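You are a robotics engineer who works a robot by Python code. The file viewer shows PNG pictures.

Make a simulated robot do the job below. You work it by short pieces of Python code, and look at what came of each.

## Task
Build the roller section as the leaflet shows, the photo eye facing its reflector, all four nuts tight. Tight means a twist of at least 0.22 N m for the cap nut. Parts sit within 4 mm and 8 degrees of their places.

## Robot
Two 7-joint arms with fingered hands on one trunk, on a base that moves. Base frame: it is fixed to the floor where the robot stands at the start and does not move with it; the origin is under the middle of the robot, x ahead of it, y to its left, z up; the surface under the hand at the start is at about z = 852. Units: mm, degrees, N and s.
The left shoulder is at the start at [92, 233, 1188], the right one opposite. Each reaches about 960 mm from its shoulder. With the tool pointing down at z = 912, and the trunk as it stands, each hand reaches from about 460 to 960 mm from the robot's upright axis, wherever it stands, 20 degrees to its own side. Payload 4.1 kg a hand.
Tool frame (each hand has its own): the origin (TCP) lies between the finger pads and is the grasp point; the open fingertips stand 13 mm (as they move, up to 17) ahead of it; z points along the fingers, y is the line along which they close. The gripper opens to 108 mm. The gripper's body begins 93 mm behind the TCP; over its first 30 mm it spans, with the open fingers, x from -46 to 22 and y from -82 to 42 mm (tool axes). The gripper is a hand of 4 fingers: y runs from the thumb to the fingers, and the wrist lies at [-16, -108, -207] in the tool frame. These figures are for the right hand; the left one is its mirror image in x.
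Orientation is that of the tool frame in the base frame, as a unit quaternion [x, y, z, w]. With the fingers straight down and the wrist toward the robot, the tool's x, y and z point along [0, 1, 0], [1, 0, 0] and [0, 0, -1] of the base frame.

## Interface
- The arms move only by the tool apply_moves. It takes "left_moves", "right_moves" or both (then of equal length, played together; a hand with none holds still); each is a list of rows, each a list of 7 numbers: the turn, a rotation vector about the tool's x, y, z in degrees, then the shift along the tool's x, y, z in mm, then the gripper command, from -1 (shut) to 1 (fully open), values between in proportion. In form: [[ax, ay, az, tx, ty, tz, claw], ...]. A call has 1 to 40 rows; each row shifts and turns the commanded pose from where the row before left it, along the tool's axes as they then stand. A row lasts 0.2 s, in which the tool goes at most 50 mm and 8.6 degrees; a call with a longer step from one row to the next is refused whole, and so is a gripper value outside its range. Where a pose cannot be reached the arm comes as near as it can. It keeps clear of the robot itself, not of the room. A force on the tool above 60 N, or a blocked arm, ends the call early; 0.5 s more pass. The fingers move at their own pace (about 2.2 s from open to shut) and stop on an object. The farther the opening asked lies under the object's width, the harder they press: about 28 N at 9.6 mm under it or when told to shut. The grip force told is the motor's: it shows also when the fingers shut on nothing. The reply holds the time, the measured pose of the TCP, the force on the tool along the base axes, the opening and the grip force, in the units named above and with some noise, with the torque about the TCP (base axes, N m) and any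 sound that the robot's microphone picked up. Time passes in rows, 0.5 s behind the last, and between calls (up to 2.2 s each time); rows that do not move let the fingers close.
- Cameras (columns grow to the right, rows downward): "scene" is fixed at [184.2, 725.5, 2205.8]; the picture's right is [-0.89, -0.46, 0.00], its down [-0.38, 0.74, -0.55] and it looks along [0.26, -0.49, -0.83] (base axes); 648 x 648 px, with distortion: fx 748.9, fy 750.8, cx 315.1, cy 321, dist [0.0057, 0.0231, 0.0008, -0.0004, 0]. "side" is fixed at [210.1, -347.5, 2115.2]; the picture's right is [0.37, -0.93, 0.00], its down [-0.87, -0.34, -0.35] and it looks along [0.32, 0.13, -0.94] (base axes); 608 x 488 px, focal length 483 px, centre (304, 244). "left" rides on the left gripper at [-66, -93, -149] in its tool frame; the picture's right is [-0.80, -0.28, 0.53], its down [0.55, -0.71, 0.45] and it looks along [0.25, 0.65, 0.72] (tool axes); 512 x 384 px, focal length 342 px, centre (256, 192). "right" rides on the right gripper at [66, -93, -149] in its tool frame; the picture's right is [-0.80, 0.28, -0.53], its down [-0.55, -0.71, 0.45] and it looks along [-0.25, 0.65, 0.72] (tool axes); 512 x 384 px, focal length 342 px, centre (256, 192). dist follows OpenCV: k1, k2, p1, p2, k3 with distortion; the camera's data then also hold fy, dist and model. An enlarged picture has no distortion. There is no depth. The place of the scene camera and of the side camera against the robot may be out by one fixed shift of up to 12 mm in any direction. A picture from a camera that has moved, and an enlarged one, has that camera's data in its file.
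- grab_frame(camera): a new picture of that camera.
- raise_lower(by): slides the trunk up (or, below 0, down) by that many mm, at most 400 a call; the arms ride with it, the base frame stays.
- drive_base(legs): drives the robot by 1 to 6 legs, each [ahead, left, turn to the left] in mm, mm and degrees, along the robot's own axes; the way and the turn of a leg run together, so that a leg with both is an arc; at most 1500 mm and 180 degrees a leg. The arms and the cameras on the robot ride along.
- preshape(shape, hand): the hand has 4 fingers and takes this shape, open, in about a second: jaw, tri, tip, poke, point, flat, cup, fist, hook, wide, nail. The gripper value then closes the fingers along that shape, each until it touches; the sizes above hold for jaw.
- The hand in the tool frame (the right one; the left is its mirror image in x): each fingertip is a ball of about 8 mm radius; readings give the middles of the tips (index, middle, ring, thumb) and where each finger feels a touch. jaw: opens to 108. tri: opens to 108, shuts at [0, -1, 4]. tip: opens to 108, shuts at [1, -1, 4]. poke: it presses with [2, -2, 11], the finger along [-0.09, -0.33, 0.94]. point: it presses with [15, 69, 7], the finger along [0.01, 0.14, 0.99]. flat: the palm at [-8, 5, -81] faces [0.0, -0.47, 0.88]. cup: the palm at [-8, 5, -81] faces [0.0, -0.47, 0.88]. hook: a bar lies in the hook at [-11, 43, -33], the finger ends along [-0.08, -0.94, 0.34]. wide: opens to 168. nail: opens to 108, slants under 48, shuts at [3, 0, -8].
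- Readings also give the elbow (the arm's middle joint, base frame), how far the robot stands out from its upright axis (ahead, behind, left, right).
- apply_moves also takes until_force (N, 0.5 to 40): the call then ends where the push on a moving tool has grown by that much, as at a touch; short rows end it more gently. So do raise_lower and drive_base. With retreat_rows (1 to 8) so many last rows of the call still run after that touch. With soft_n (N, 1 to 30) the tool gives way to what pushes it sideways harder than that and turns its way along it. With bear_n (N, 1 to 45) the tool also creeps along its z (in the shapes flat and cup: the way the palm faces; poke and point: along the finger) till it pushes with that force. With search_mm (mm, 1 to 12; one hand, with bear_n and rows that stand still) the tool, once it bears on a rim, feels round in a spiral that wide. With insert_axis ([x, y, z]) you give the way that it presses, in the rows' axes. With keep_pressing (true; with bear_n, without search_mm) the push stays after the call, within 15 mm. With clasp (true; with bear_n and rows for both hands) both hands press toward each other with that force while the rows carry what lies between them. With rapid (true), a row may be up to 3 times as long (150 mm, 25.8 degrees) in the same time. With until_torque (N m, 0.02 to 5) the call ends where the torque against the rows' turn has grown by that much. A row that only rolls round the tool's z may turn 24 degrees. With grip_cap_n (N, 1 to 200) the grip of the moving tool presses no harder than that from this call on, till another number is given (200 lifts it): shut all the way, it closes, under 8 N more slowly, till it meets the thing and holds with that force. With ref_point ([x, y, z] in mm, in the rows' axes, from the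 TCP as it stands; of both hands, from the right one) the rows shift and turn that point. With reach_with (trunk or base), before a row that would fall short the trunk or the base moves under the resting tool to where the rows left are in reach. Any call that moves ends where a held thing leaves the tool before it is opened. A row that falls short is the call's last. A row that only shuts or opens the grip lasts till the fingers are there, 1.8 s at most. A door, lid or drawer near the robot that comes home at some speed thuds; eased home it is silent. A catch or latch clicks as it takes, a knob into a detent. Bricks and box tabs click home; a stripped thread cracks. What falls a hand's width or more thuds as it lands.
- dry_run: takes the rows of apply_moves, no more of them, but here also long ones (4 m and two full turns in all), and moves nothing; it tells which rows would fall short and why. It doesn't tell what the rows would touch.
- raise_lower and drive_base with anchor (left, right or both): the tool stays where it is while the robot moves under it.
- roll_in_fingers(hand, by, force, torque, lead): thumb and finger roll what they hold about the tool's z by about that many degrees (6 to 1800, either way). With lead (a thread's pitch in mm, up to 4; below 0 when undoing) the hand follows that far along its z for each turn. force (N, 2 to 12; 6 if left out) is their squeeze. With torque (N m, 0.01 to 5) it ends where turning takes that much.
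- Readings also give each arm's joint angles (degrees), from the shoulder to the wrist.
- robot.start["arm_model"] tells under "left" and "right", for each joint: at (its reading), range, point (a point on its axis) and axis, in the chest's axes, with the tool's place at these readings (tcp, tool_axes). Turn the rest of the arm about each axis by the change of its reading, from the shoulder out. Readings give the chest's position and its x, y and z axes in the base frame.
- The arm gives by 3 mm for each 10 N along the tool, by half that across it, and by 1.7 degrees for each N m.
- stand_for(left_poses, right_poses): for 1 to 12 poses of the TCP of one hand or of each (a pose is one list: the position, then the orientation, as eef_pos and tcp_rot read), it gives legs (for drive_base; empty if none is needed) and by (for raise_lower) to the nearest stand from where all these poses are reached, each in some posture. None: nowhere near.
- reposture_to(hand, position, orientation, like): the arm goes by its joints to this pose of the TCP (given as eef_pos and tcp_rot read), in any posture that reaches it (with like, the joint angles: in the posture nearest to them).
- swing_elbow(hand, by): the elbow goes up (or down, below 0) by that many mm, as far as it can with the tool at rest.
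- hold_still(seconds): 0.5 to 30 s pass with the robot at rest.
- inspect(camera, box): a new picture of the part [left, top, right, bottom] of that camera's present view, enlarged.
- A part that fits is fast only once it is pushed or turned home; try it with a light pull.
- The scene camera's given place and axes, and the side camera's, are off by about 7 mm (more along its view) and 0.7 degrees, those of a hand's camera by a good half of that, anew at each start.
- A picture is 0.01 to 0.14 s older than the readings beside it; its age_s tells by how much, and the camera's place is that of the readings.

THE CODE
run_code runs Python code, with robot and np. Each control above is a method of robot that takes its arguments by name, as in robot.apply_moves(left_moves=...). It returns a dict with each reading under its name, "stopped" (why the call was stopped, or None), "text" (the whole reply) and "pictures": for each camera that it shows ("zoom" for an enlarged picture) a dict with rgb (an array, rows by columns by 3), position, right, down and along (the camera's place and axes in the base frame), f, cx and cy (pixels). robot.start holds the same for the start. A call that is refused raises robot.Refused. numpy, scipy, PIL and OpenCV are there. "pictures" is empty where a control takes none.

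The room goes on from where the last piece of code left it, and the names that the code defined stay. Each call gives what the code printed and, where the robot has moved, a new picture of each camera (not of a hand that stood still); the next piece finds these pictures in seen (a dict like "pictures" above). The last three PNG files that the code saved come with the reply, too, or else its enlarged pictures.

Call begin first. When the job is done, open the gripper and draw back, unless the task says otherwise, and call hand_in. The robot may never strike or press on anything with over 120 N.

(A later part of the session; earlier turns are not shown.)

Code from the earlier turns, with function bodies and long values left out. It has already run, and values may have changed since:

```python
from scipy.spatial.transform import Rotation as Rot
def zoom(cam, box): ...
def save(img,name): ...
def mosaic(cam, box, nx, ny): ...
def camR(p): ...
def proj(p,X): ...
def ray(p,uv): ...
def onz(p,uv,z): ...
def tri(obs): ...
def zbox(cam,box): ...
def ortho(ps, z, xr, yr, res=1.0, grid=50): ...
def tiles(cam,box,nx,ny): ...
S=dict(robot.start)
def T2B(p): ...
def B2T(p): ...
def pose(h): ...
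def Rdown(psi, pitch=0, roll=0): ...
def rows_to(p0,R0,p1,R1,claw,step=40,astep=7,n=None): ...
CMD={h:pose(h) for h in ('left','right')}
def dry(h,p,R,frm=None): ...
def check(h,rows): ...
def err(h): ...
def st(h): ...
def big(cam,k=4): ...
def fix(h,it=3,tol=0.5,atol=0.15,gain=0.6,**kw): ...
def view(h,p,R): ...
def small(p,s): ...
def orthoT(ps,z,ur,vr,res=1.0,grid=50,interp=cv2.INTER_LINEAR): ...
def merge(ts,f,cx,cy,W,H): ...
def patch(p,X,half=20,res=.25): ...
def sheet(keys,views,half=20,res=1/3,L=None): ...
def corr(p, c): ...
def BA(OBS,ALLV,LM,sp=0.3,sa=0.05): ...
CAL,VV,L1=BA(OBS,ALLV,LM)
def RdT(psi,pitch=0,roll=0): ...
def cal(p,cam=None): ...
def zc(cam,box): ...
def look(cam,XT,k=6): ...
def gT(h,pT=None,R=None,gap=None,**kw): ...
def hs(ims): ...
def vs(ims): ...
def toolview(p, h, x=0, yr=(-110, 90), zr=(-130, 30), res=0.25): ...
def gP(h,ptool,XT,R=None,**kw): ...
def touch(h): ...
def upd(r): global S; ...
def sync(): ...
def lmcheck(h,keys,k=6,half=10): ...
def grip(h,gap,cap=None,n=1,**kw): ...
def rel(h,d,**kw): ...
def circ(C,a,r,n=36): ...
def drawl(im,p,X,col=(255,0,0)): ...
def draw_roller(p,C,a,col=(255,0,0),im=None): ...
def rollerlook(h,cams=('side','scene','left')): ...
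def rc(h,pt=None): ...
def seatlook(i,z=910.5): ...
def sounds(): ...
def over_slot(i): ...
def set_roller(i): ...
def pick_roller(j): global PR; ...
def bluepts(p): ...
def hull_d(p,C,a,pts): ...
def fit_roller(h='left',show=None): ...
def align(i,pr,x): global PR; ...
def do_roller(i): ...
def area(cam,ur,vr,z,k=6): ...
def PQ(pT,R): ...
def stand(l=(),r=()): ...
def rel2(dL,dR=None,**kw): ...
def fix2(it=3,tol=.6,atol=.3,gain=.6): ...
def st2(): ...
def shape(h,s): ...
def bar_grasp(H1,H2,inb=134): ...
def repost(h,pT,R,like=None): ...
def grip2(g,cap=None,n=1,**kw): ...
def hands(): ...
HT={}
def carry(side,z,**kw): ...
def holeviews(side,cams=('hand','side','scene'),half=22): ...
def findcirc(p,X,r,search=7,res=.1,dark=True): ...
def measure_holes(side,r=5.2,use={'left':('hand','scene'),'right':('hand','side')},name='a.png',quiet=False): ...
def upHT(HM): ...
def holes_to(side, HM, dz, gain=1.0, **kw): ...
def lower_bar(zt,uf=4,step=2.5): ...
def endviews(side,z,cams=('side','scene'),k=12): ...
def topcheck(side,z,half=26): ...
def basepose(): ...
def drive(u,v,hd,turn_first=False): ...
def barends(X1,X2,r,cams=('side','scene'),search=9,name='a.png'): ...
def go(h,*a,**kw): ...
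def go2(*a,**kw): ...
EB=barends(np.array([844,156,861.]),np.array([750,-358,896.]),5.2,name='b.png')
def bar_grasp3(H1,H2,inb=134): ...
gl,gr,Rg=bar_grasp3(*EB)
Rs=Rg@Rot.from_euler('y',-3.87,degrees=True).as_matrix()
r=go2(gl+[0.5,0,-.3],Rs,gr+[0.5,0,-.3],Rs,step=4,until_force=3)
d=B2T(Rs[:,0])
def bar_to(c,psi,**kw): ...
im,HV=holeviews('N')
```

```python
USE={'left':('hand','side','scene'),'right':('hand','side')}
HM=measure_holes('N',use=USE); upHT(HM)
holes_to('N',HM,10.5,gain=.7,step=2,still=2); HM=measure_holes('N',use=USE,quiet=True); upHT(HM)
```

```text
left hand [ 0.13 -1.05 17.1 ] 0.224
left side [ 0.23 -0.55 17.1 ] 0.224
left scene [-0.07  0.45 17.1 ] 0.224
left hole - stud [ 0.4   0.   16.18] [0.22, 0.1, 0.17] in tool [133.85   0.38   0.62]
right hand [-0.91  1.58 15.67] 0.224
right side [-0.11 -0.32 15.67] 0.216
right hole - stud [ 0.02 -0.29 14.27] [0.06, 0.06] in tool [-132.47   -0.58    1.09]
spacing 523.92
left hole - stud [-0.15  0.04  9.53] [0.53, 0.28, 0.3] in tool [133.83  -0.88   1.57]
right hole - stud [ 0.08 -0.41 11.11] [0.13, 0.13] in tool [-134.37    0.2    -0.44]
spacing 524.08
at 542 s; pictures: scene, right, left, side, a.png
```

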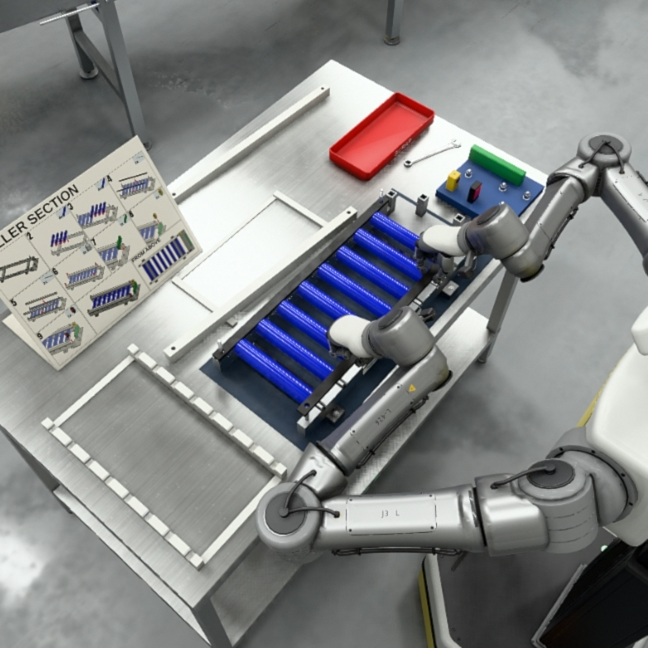

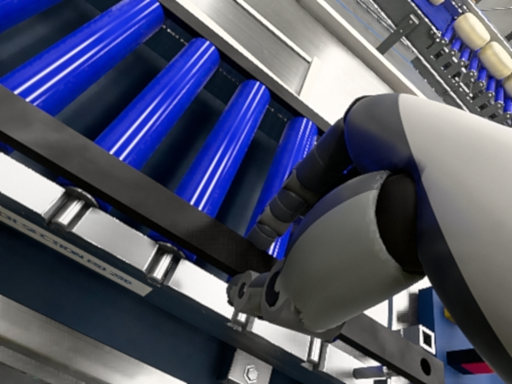

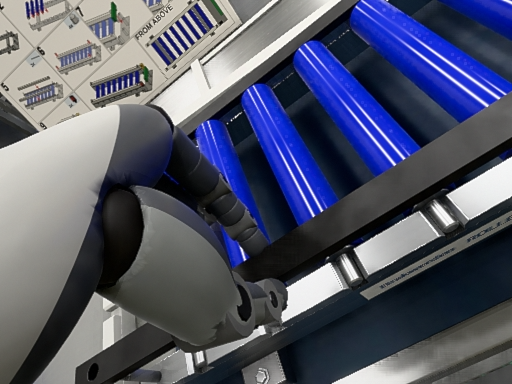

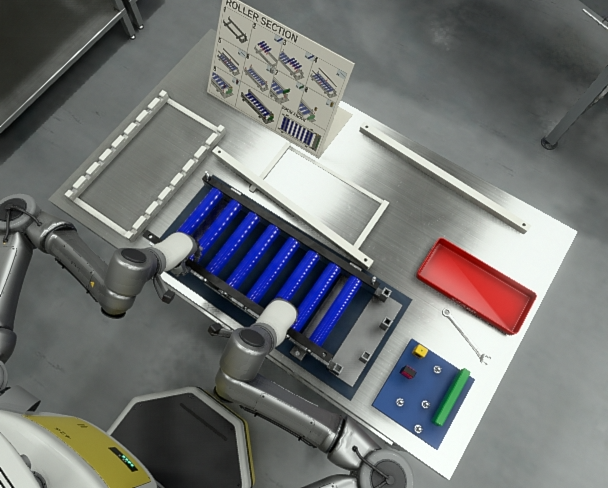

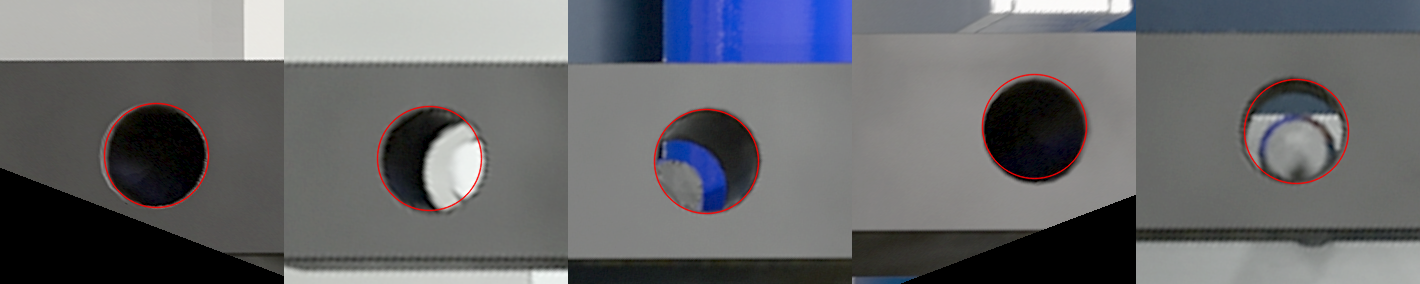

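```python
r=holes_to('N',HM,-2,gain=.5,step=1.2,until_force=3); hands()
im,HV=holeviews('N'); save(im,'a.png')
```

```text
left T [430.96 142.21 963.  ] err [-1.48 -0.64  1.13] [ 0.    0.   -0.05] F [ 0.01 -0.92 -2.1 ] M [-0.01 -0.    0.  ] gap 19.6 grip 10.8
   tips [-0.1, 14.9, 4.5] [-0.2, -15.6, 2.7] touch [[-0.7, 9.8, 3.7], None, None, [-0.3, -9.8, 2.0]] meanF None
right T [ 433.34 -113.48  961.  ] err [ 0.83 -0.21 -1.03] [ 0.    0.   -0.21] F [-1.15  1.89 -0.4 ] M [ 0.02 -0.01 -0.01] gap 12.5 grip 11.5
   tips [1.2, 14.3, 4.1] [-0.5, -16.1, 3.6] touch [[1.2, 8.7, 4.5], None, None, [0.3, -10.5, 3.5]] meanF None
at 544 s; pictures: scene, right, left, side, a.png
```

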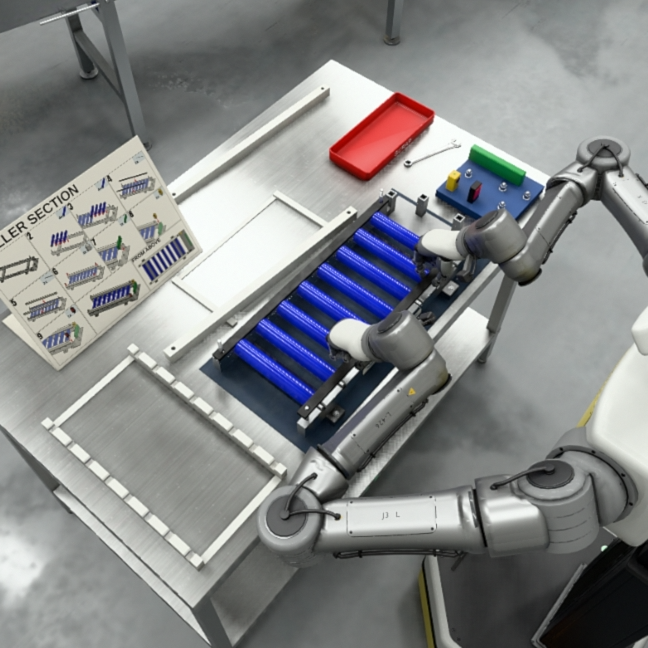

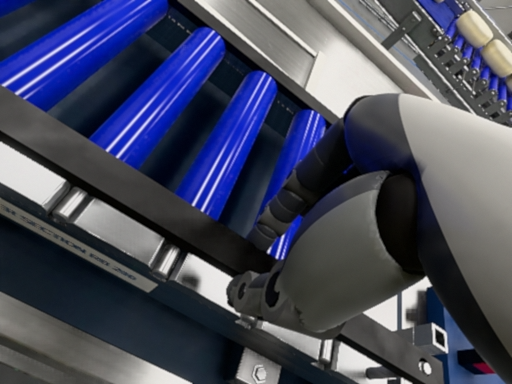

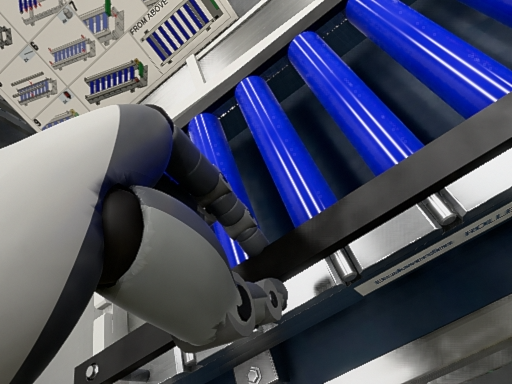

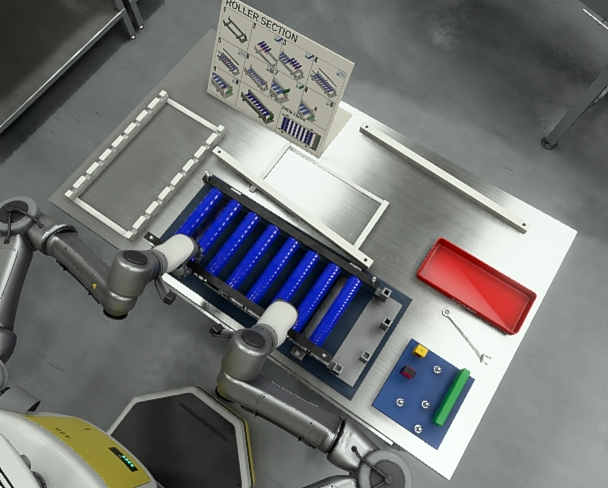

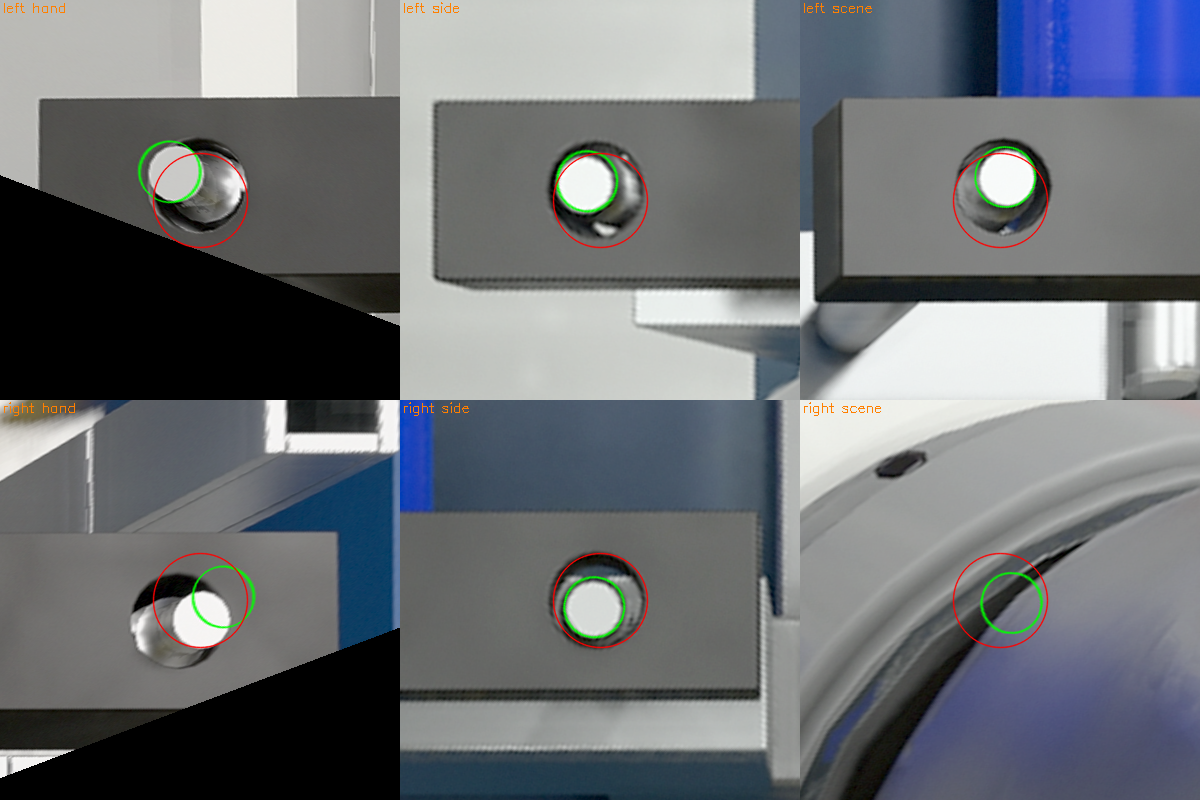

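```python
rel2([0,0,-1],[-.8,0,0]); r=lower_bar(921,uf=4,step=2)
save(vs([endviews('N',930),hs([look('left',[432,120,920],2),look('right',[432,-90,920],2)])]),'a.png')
```

```text
STOPPED: stopped in row 20 (left hand): the force on the tool changed by as much as was asked; the commanded pose now lies on the row's line, as far along as the tool got
left T [430.83 141.87 925.9 ] err [0. 0. 0.] [0. 0. 0.] F [0.47 0.21 1.2 ] M [ 0.01 -0.03  0.03] gap 18.7 grip 10.5
   tips [-1.3, 15.1, 4.3] [-0.2, -15.6, 2.7] touch [[-1.7, 11.2, 4.7], None, None, [0.1, -9.7, 2.2]] meanF None
right T [ 430.65 -115.63  925.4 ] err [0. 0. 0.] [0. 0. 0.] F [ 1.68  1.62 -2.1 ] M [-0.02 -0.03  0.  ] gap 13.0 grip 11.2
   tips [0.6, 14.7, 5.4] [0.7, -15.7, 3.1] touch [[1.1, 10.2, 4.3], None, None, [-0.1, -10.2, 2.8]] meanF None
at 550 s; pictures: scene, right, left, side, a.png
```

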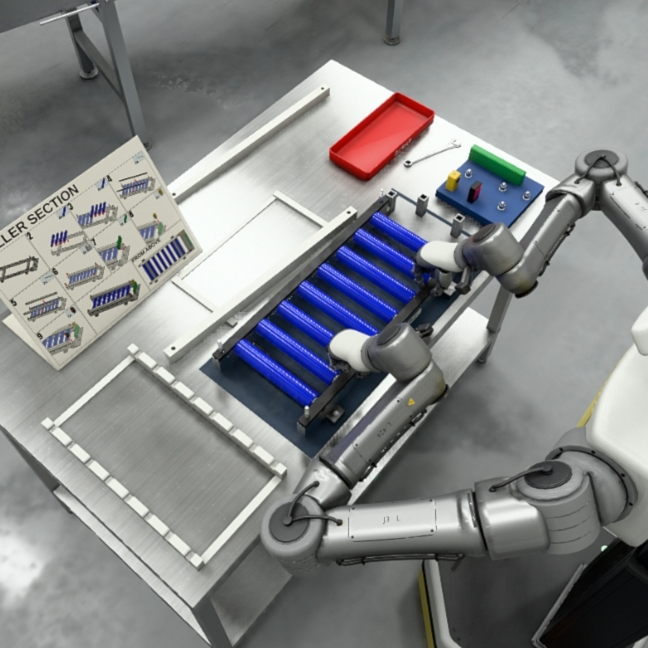

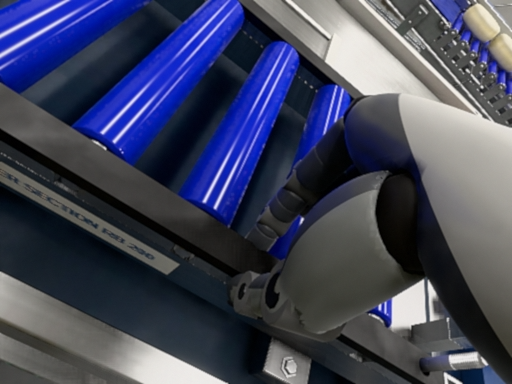

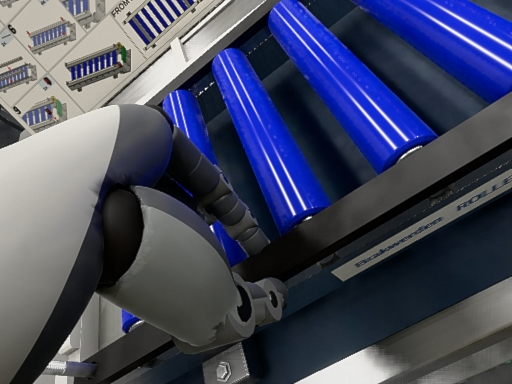

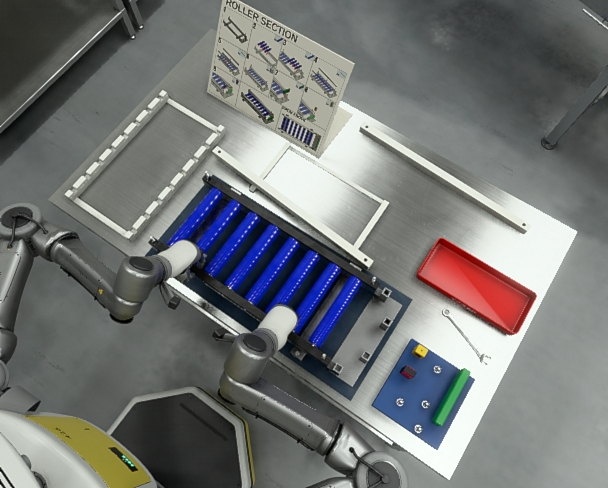

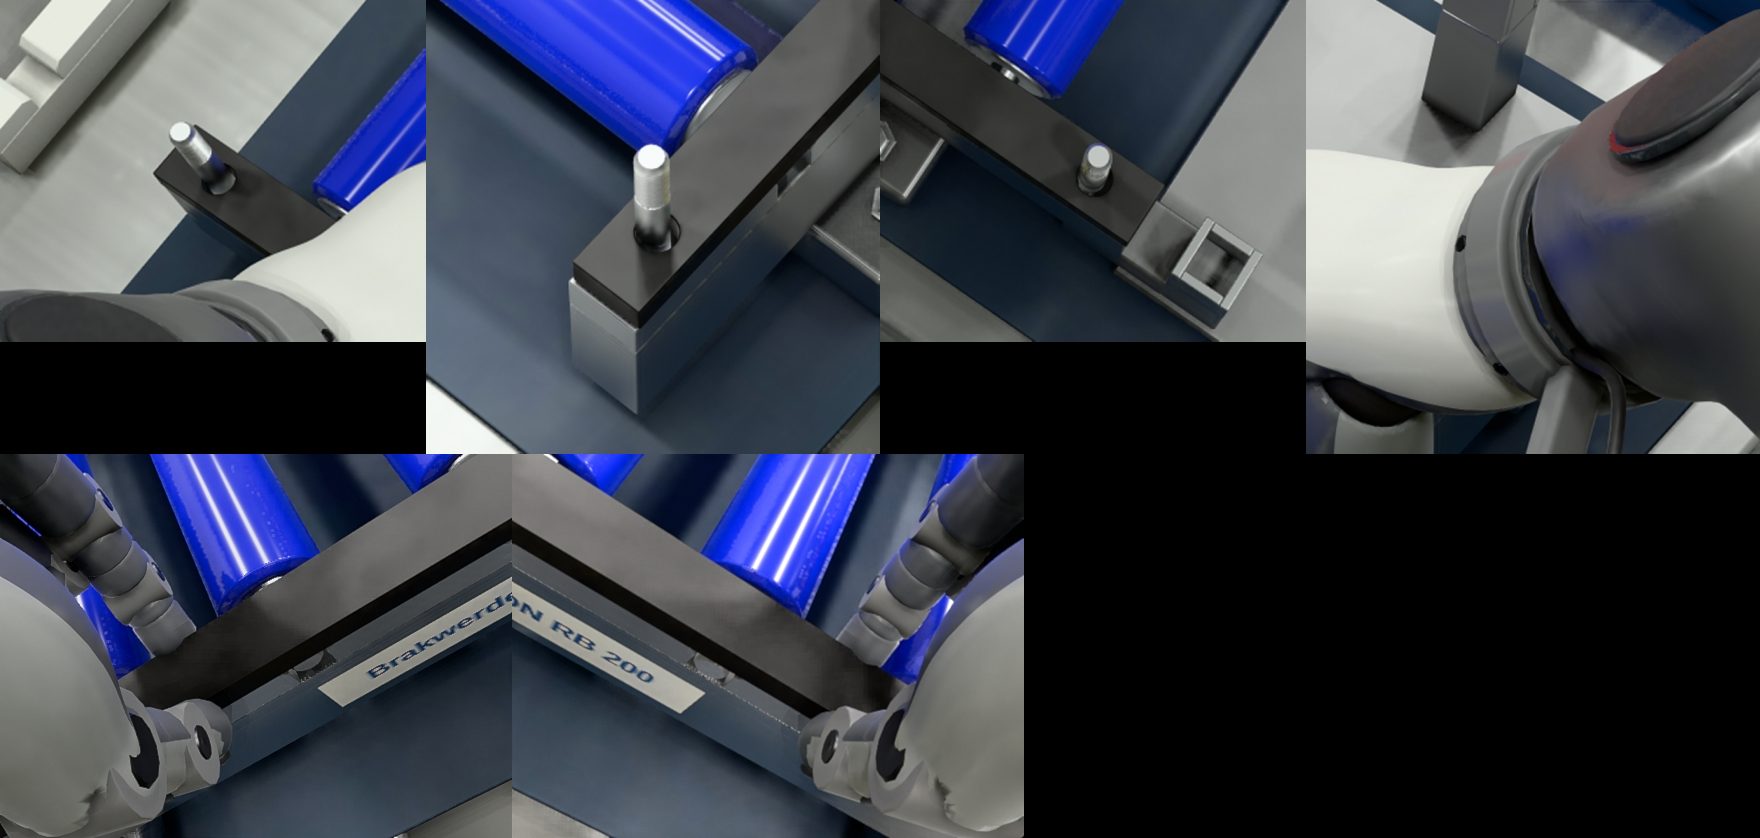

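```python
grip2(32,n=2); print(sounds()); rel2([0,0,25],step=6); rel2([15,0,85],step=30)
go2([560,430,1100],RdT(-20),[560,-480,1100],RdT(10))
save(vs([topcheck('N',924.4),topcheck('F',924.4)]),'b.png')
EC=barends(np.array([754,323,891.]),np.array([710,-199,891.]),5.1,name='a.png')
drive(0,30,0)
gl,gr,Rg=bar_grasp3(*EC); print(gl,gr)
```

```text
[]
[752.6  317.68 902.15] [2.24, 2.24]
[ 711.01 -199.18  890.75] [0.02, 0.02]
None [ 1.02 28.34 -0.34] []
[741.86 184.15 899.21] [721.75 -65.64 893.7 ]
at 559 s; pictures: scene, right, left, side, b.png, a.png
```

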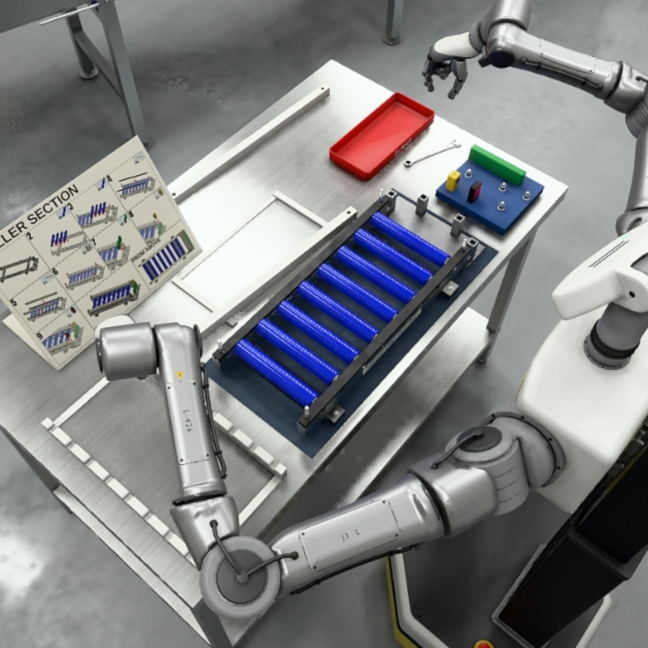

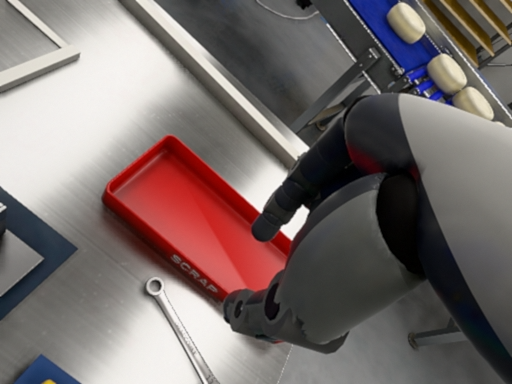

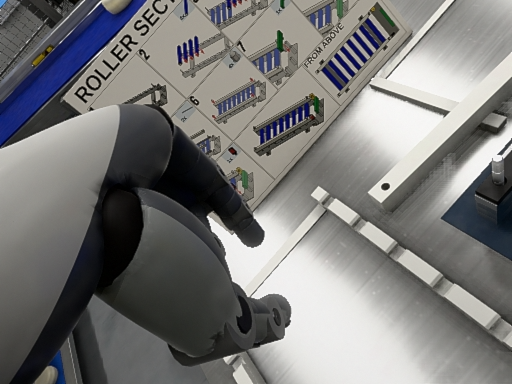

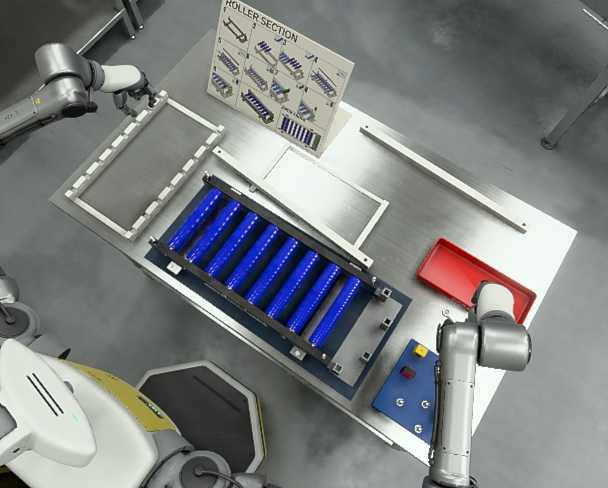

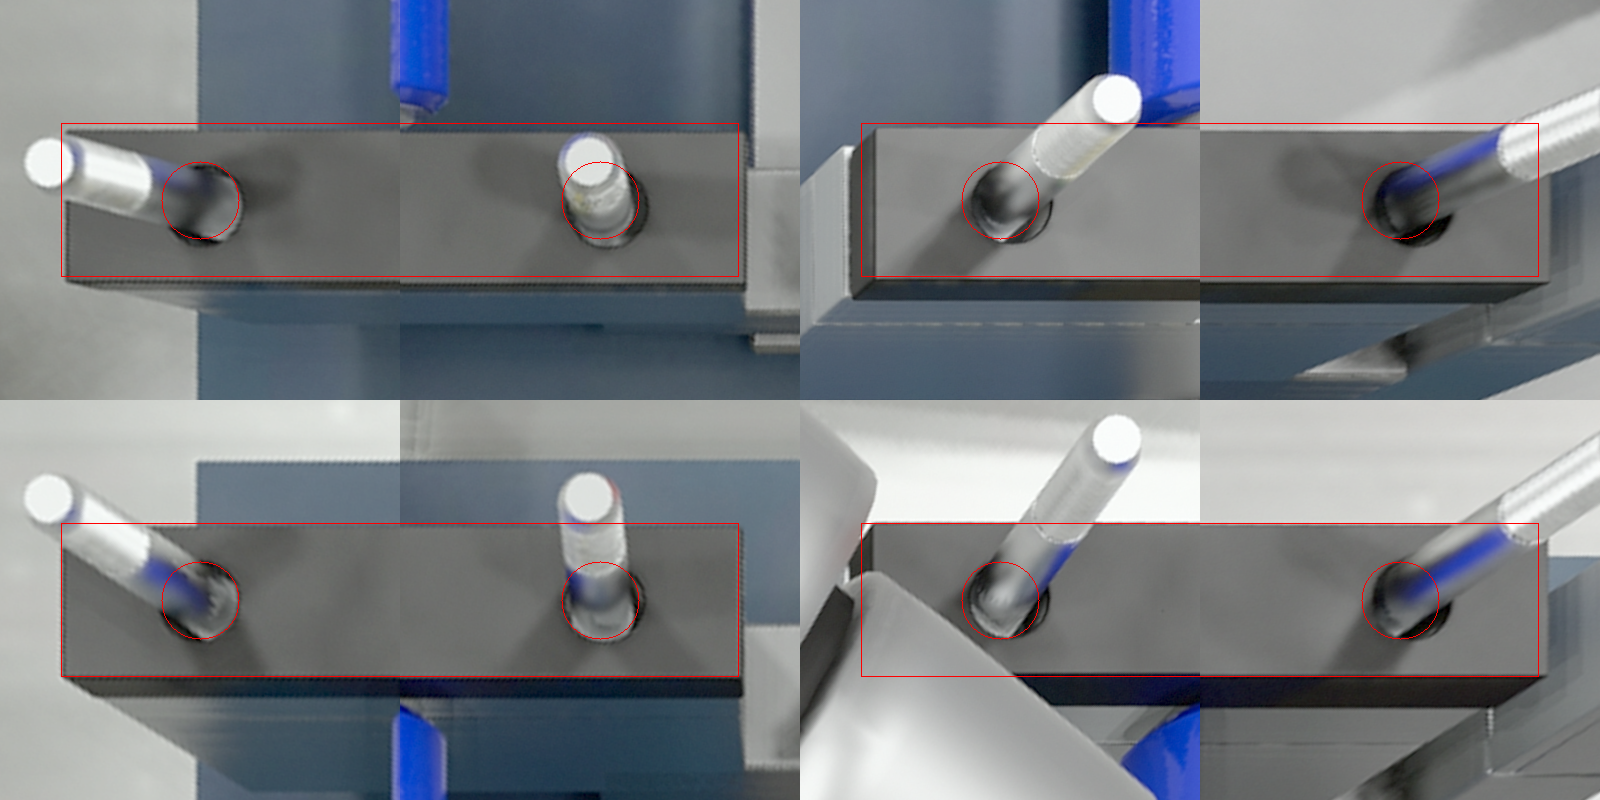

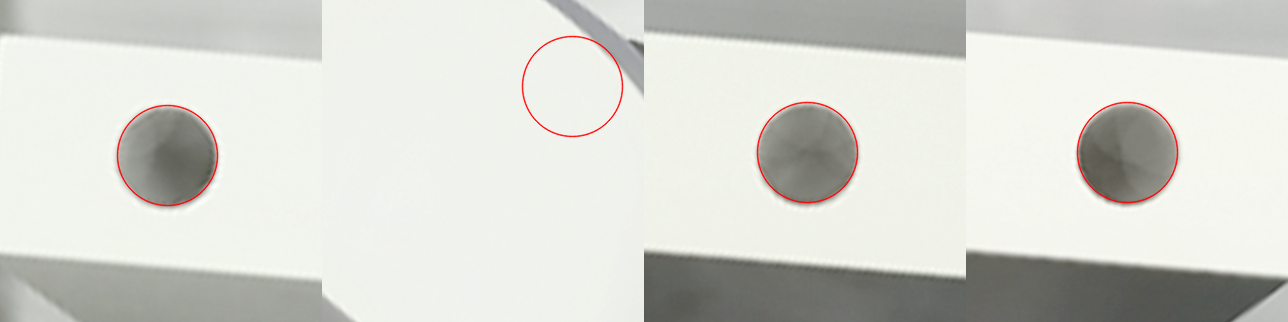

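```python
EC[0]=np.array([754.5,322.4,890.8]); gl,gr,Rg=bar_grasp3(*EC); print(gl,gr,np.linalg.norm(EC[0]-EC[1]))
L1['Cl']=T2B(EC[0]); L1['Cr']=T2B(EC[1])
go2([720,200,1030],Rg,[700,-80,1030],Rg,gaps=(35,35))
go2(gl+[0.5,0,30],Rg,gr+[0.5,0,30],Rg,step=20,still=1); fix2(2,gain=.5)
r=go2(gl+[0.5,0,-5],Rg,gr+[0.5,0,-5],Rg,step=4,until_force=3); st2(); assert not r['stopped']
fix2(2,gain=.5,tol=.9); st2(); print(touch('left'),touch('right'))
save(hs([lmcheck('left',['Cl']),lmcheck('right',['Cr']),look('left',gl,3),look('right',gr,3)]),'a.png')
```

```text
[743.37 188.86 890.79] [722.14 -65.64 890.77] 523.3866629360156
left T [743.83 188.83 884.4 ] err [-0.04 -0.03 -1.39] [-0.01  0.16  0.32] F [ 0.97  0.22 -0.1 ] M [-0.02  0.01  0.03] gap 32.0 grip 0.0
right T [722.85 -65.63 884.7 ] err [ 0.21  0.01 -1.07] [-0.25  0.06 -0.03] F [-0.12  0.08 -0.1 ] M [-0.04 -0.02 -0.01] gap 31.7 grip 0.0
left T [743.79 188.1  885.6 ] err [-0.08 -0.76 -0.19] [ 0.26 -0.23 -0.35] F [-0.31  0.44  0.6 ] M [-0.03 -0.02 -0.02] gap 32.0 grip 0.0
right T [722.53 -66.93 885.2 ] err [-0.11 -1.29 -0.57] [ 0.1  -0.24  0.06] F [ 0.12 -0.08 -0.2 ] M [ 0.03 -0.02  0.01] gap 31.7 grip 0.1
None None
at 569 s; pictures: scene, right, left, side, a.png
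```

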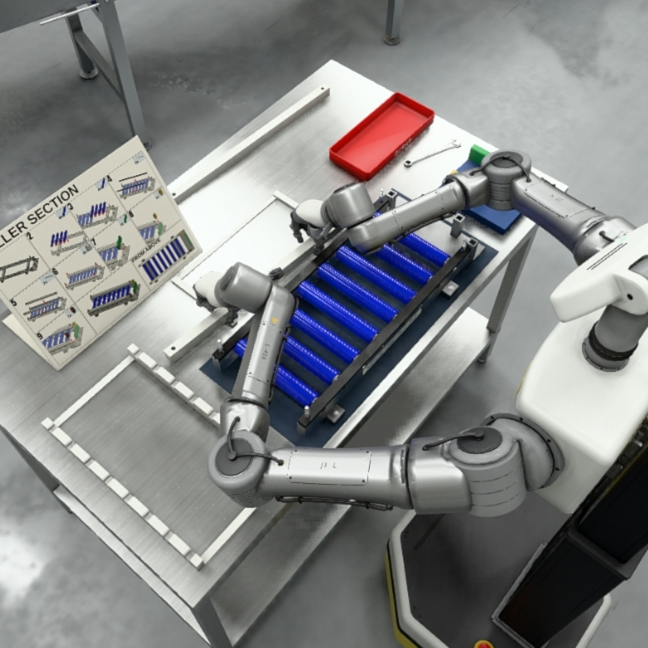

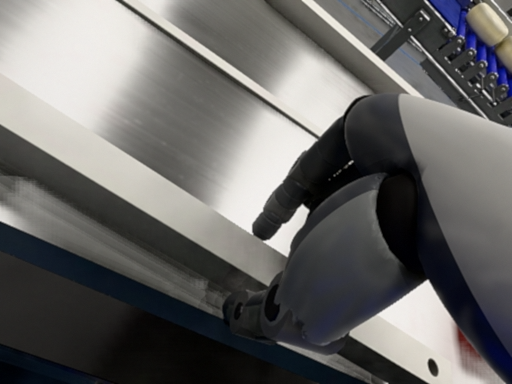

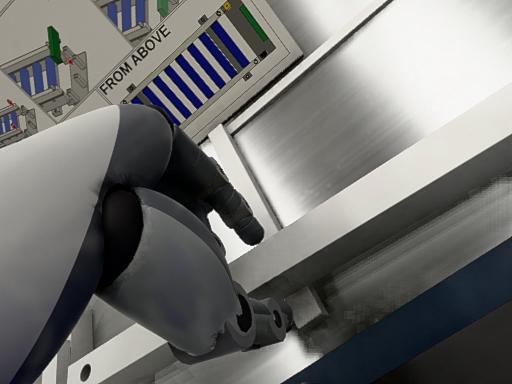

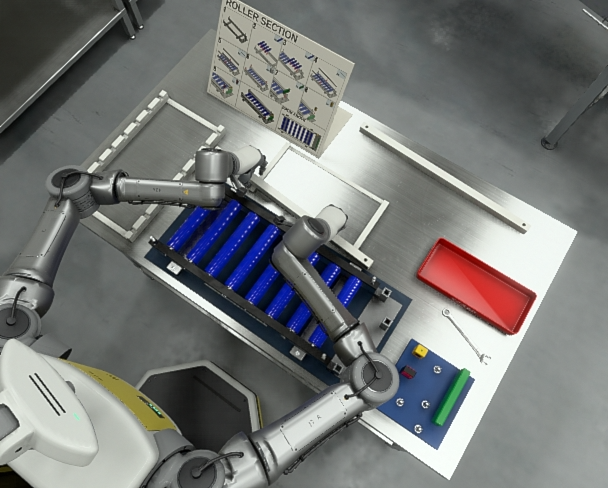

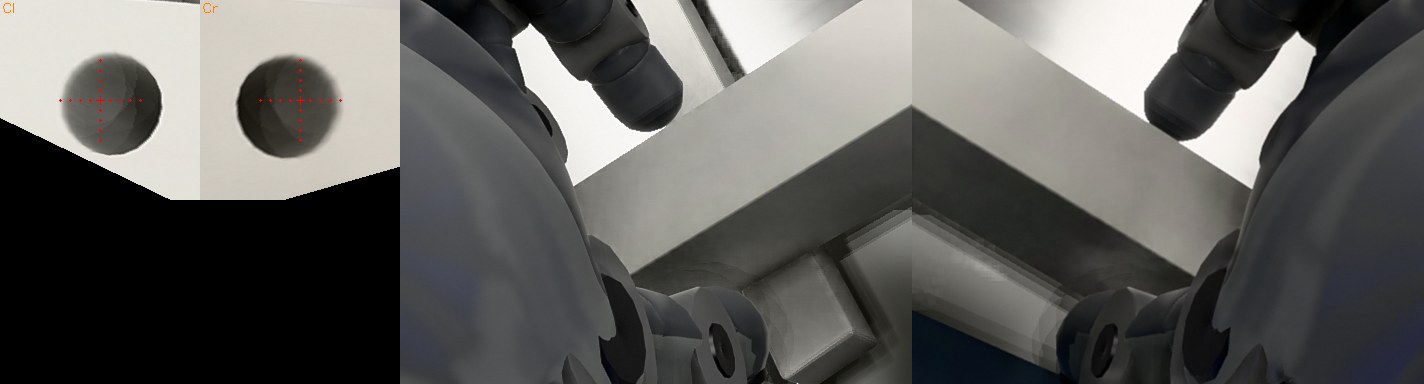

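```python
grip2(8,cap=14,n=3); hands()
rel2([0,0,12],step=3,still=3); hands()
rel2([0,0,115],step=15); bar_to([657.8,14.6,1012],0,step=12); bar_to([657.8,14.6,993],0,step=6,still=3); hands()
HT['left']=np.array([134,-0.5,-5.5]); HT['right']=np.array([-133,0,-5.5])
im,HV=holeviews('F'); save(im,'b.png')
HM=measure_holes('F',r=5.05); upHT(HM)
```

```text
left T [743.78 189.95 886.5 ] err [-0.09  1.08  0.71] [ 0.26 -0.23 -0.35] F [-0.3   0.86 -0.4 ] M [ 0.01 -0.03 -0.02] gap 17.8 grip 13.7
   tips [0.1, 16.0, 4.0] [0.2, -16.2, 3.7] touch [[0.5, 11.1, 4.6], None, None, [0.8, -11.0, 2.8]] meanF [0.15, 0.11, -0.02]
right T [722.67 -67.1  884.8 ] err [ 0.03 -1.46 -0.97] [ 0.1  -0.24  0.06] F [-0.62 -1.78 -0.7 ] M [0.01 0.   0.02] gap 16.1 grip 14.1
   tips [0.1, 16.8, 3.8] [0.9, -17.0, 3.2] touch [[-0.5, 11.7, 4.0], None, None, [0.3, -9.9, 3.0]] meanF [-0.16, -0.37, 0.08]
left T [742.65 188.15 898.6 ] err [-1.21 -0.71  0.81] [ 0.26 -0.23 -0.35] F [ 0.32  0.38 -2.4 ] M [-0.04  0.02  0.02] gap 16.7 grip 14.1
   tips [0.1, 16.0, 4.0] [0.2, -16.2, 3.7] touch [[0.0, 11.2, 3.5], None, None, [0.0, -11.8, 2.4]] meanF [-0.25, -0.12, -1.5]
right T [722.93 -66.43 899.  ] err [ 0.29 -0.79  1.23] [ 0.1  -0.24  0.06] F [-0.08 -0.12 -1.3 ] M [-0.01 -0.    0.01] gap 16.3 grip 14.5
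   tips [0.1, 16.8, 3.8] [0.9, -17.0, 3.2] touch [[-0.4, 11.1, 4.3], None, None, [-0.1, -9.7, 2.9]] meanF [0.19, -0.06, -1.67]
left T [656.96 142.53 993.5 ] err [-0.84  0.24  0.5 ] [-0.12 -0.34 -0.21] F [ 0.01 -0.92 -2.1 ] M [ 0.03 -0.    0.09] gap 16.3 grip 14.4
   tips [-2.0, 15.9, 4.7] [0.2, -16.2, 3.7] touch [[-2.1, 12.0, 3.1], None, None, [-0.4, -9.8, 3.8]] meanF [0.16, 0.28, -1.71]
right T [ 657.23 -114.25  991.9 ] err [-0.57 -1.16 -1.1 ] [-0.09  0.07  0.04] F [-0.4 -0.5 -1.9] M [-0.02  0.02 -0.04] gap 15.7 grip 13.6
   tips [1.0, 16.2, 3.4] [0.9, -17.0, 3.2] touch [[0.7, 10.5, 4.0], None, None, [0.1, -11.2, 2.6]] meanF [0.35, -0.31, -1.73]
left hand [ 0.52 -2.44 35.01] 0.224
left scene [ 0.12 -0.24 35.01] 0.224
left hole - stud [ 1.07 -0.8  33.71] [0.22, 0.22] in tool [133.05   0.95  -4.19]
right hand [ 0.03  0.   33.91] 0.224
right side [ 0.73 -0.4  33.91] 0.224
right hole - stud [ 0.53 -0.45 33.63] [0.28, 0.28] in tool [-133.45    0.5    -5.23]
spacing 523.28
at 578 s; pictures: scene, right, left, side, b.png, a.png
```

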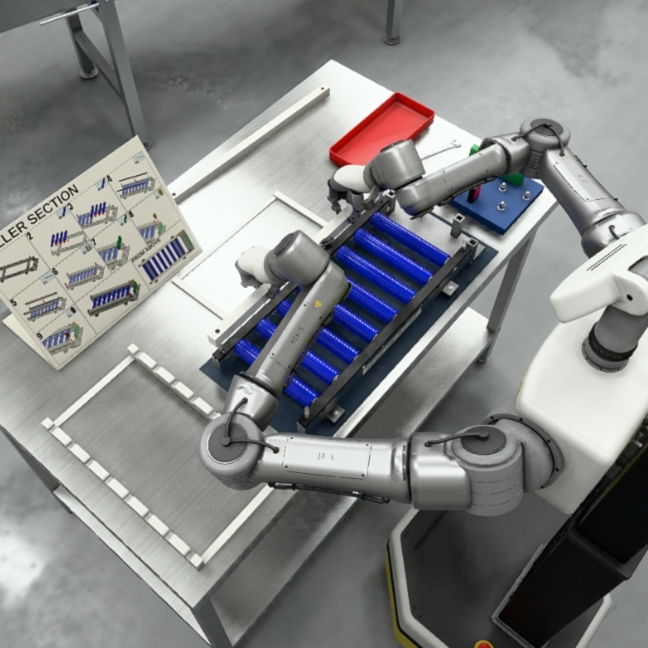

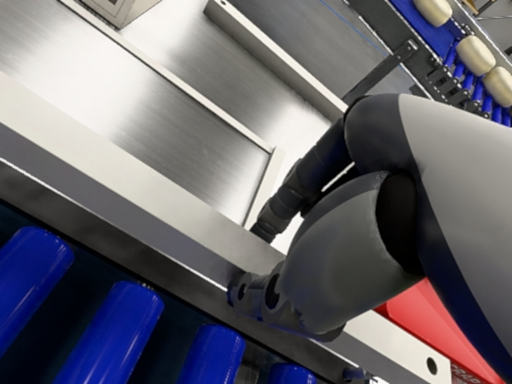

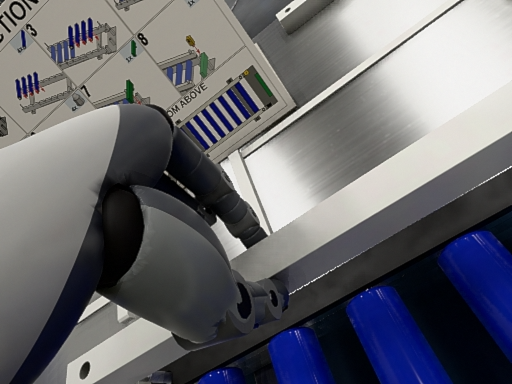

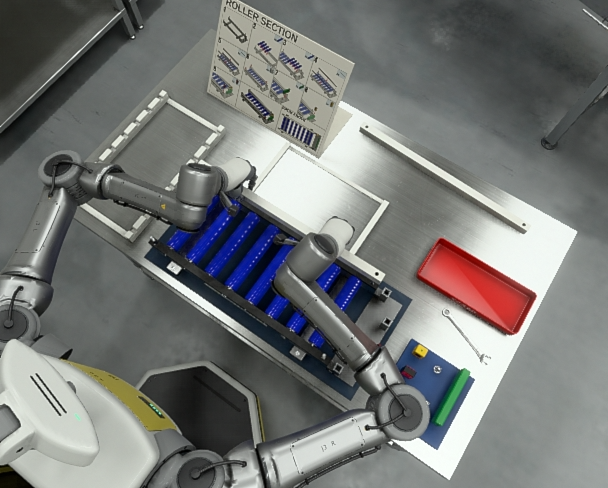

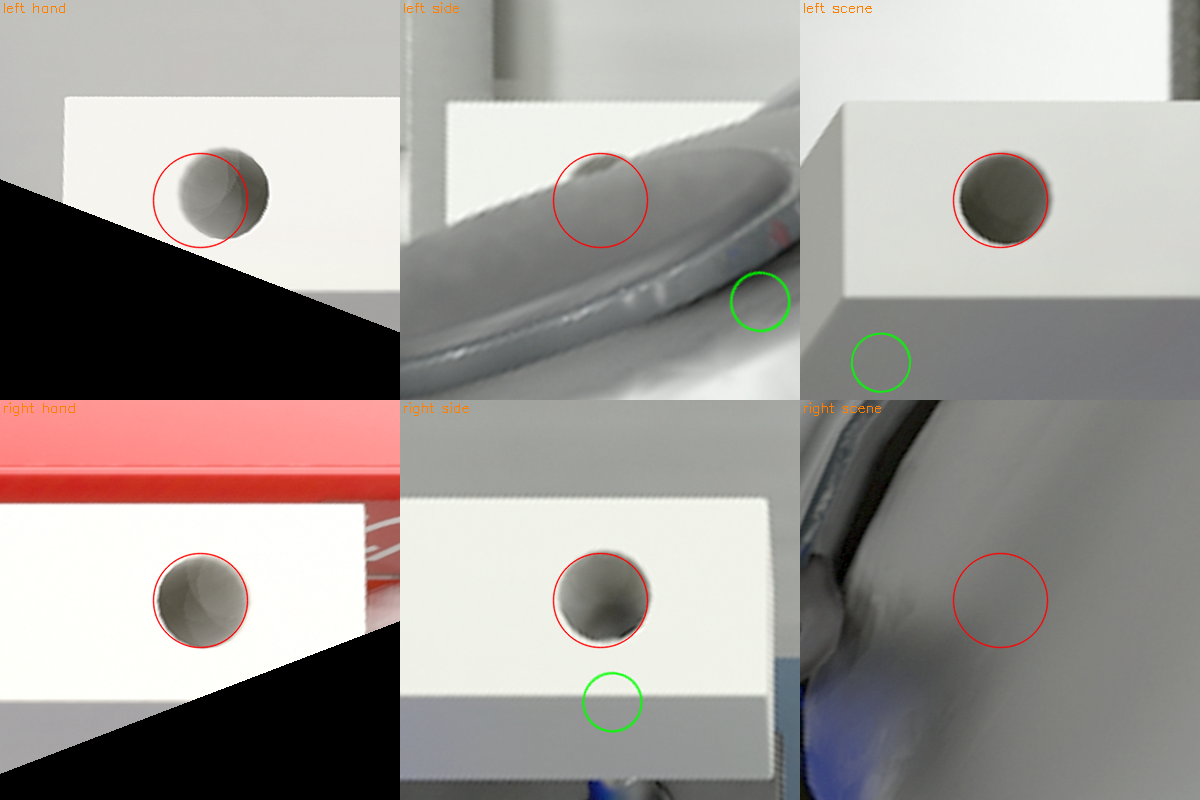

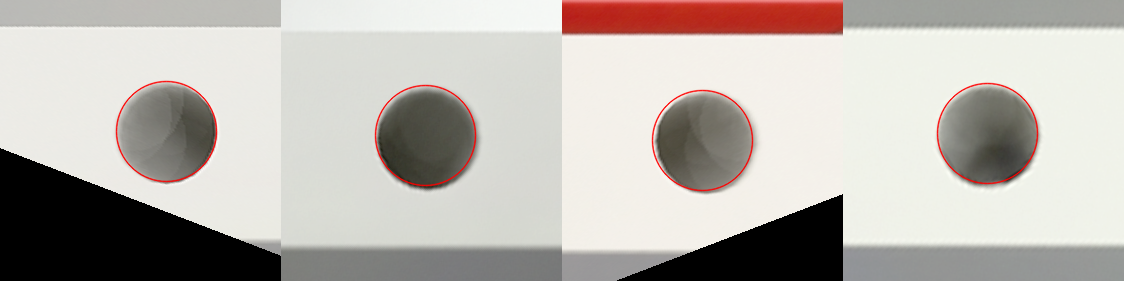

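```python
def offs(HM,o): return {k:HM[k]-np.array(o,float) for k in HM}
holes_to('F',offs(HM,[.3,0,0]),29.5,gain=.6,step=2,still=2); HM=measure_holes('F',r=5.05,quiet=True); upHT(HM)
```

```text
left hole - stud [ 0.73 -0.14 28.87] [0.29, 0.29] in tool [132.09   1.6   -3.85]
right hole - stud [ 0.58  0.29 29.78] [0.4, 0.4] in tool [-133.42    0.62   -4.81]
spacing 523.2
at 579 s; pictures: scene, right, left, side, a.png
```

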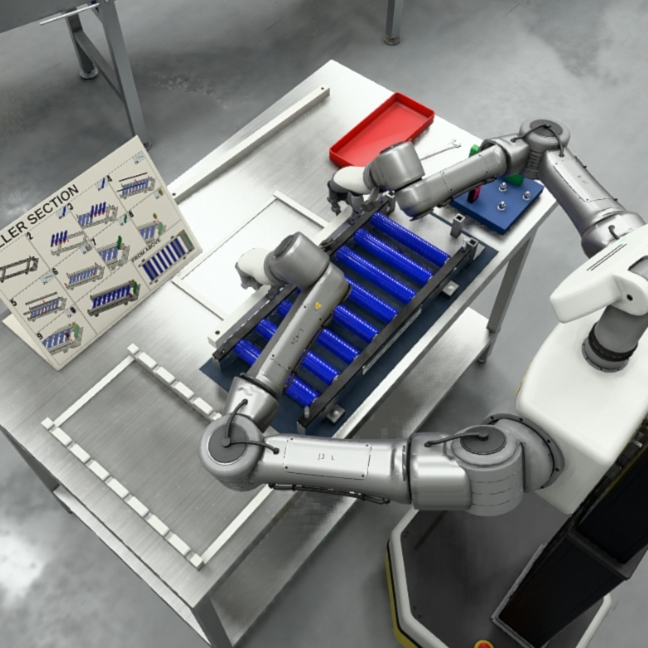

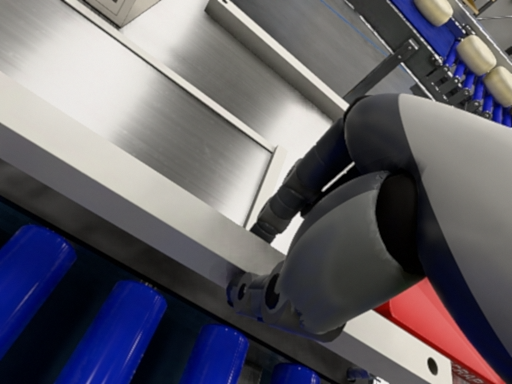

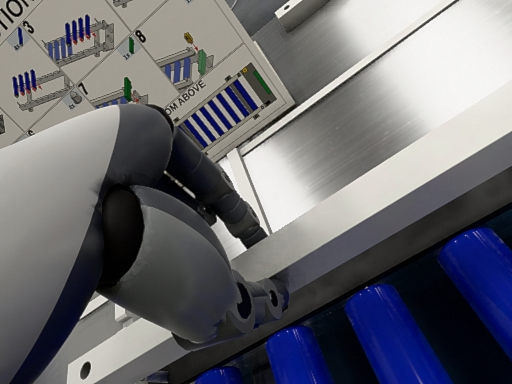

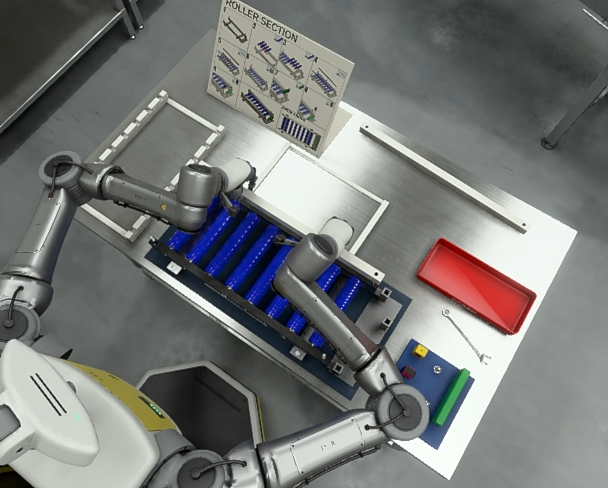

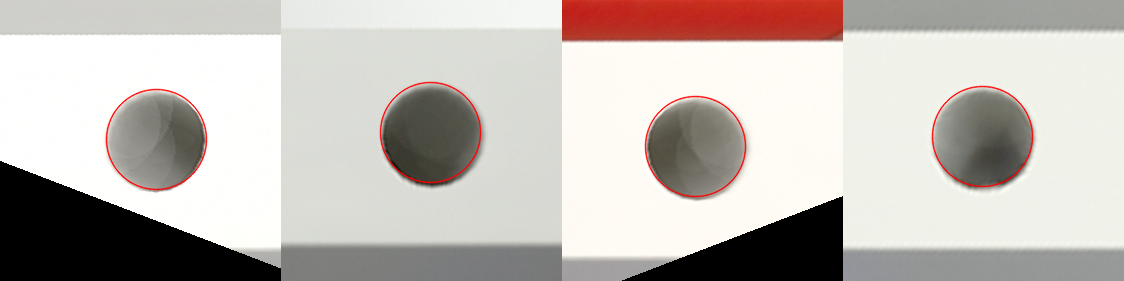

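```python
r=holes_to('F',offs(HM,[.3,0,0]),17,gain=.5,step=1.2,until_force=3); hands()
HM=measure_holes('F',r=5.05,quiet=True); upHT(HM)
```

```text
left T [655.82 142.58 976.6 ] err [-1.41 -0.05 -0.1 ] [-0.12 -0.34 -0.37] F [-0.59  0.79 -2.5 ] M [-0.    0.05  0.06] gap 17.0 grip 13.8
   tips [-1.3, 15.5, 3.6] [0.2, -16.2, 3.7] touch [[-1.3, 12.0, 4.5], None, None, [0.4, -10.1, 2.5]] meanF None
right T [ 658.53 -113.65  976.1 ] err [ 1.1  -0.89 -0.2 ] [0.  0.  0.2] F [-1.03 -1.77 -2.1 ] M [0.01 0.01 0.06] gap 15.2 grip 14.2
   tips [-0.4, 16.8, 4.1] [0.9, -17.0, 3.2] touch [[-0.1, 10.9, 4.0], None, None, [-0.2, -11.4, 2.3]] meanF None
left hole - stud [ 0.46 -0.36 16.99] [0.28, 0.28] in tool [133.45   1.1   -4.37]
right hole - stud [ 2.27 -0.12 17.92] [0.08, 0.08] in tool [-133.73    0.57   -5.52]
spacing 523.4
at 582 s; pictures: scene, right, left, side, a.png
```

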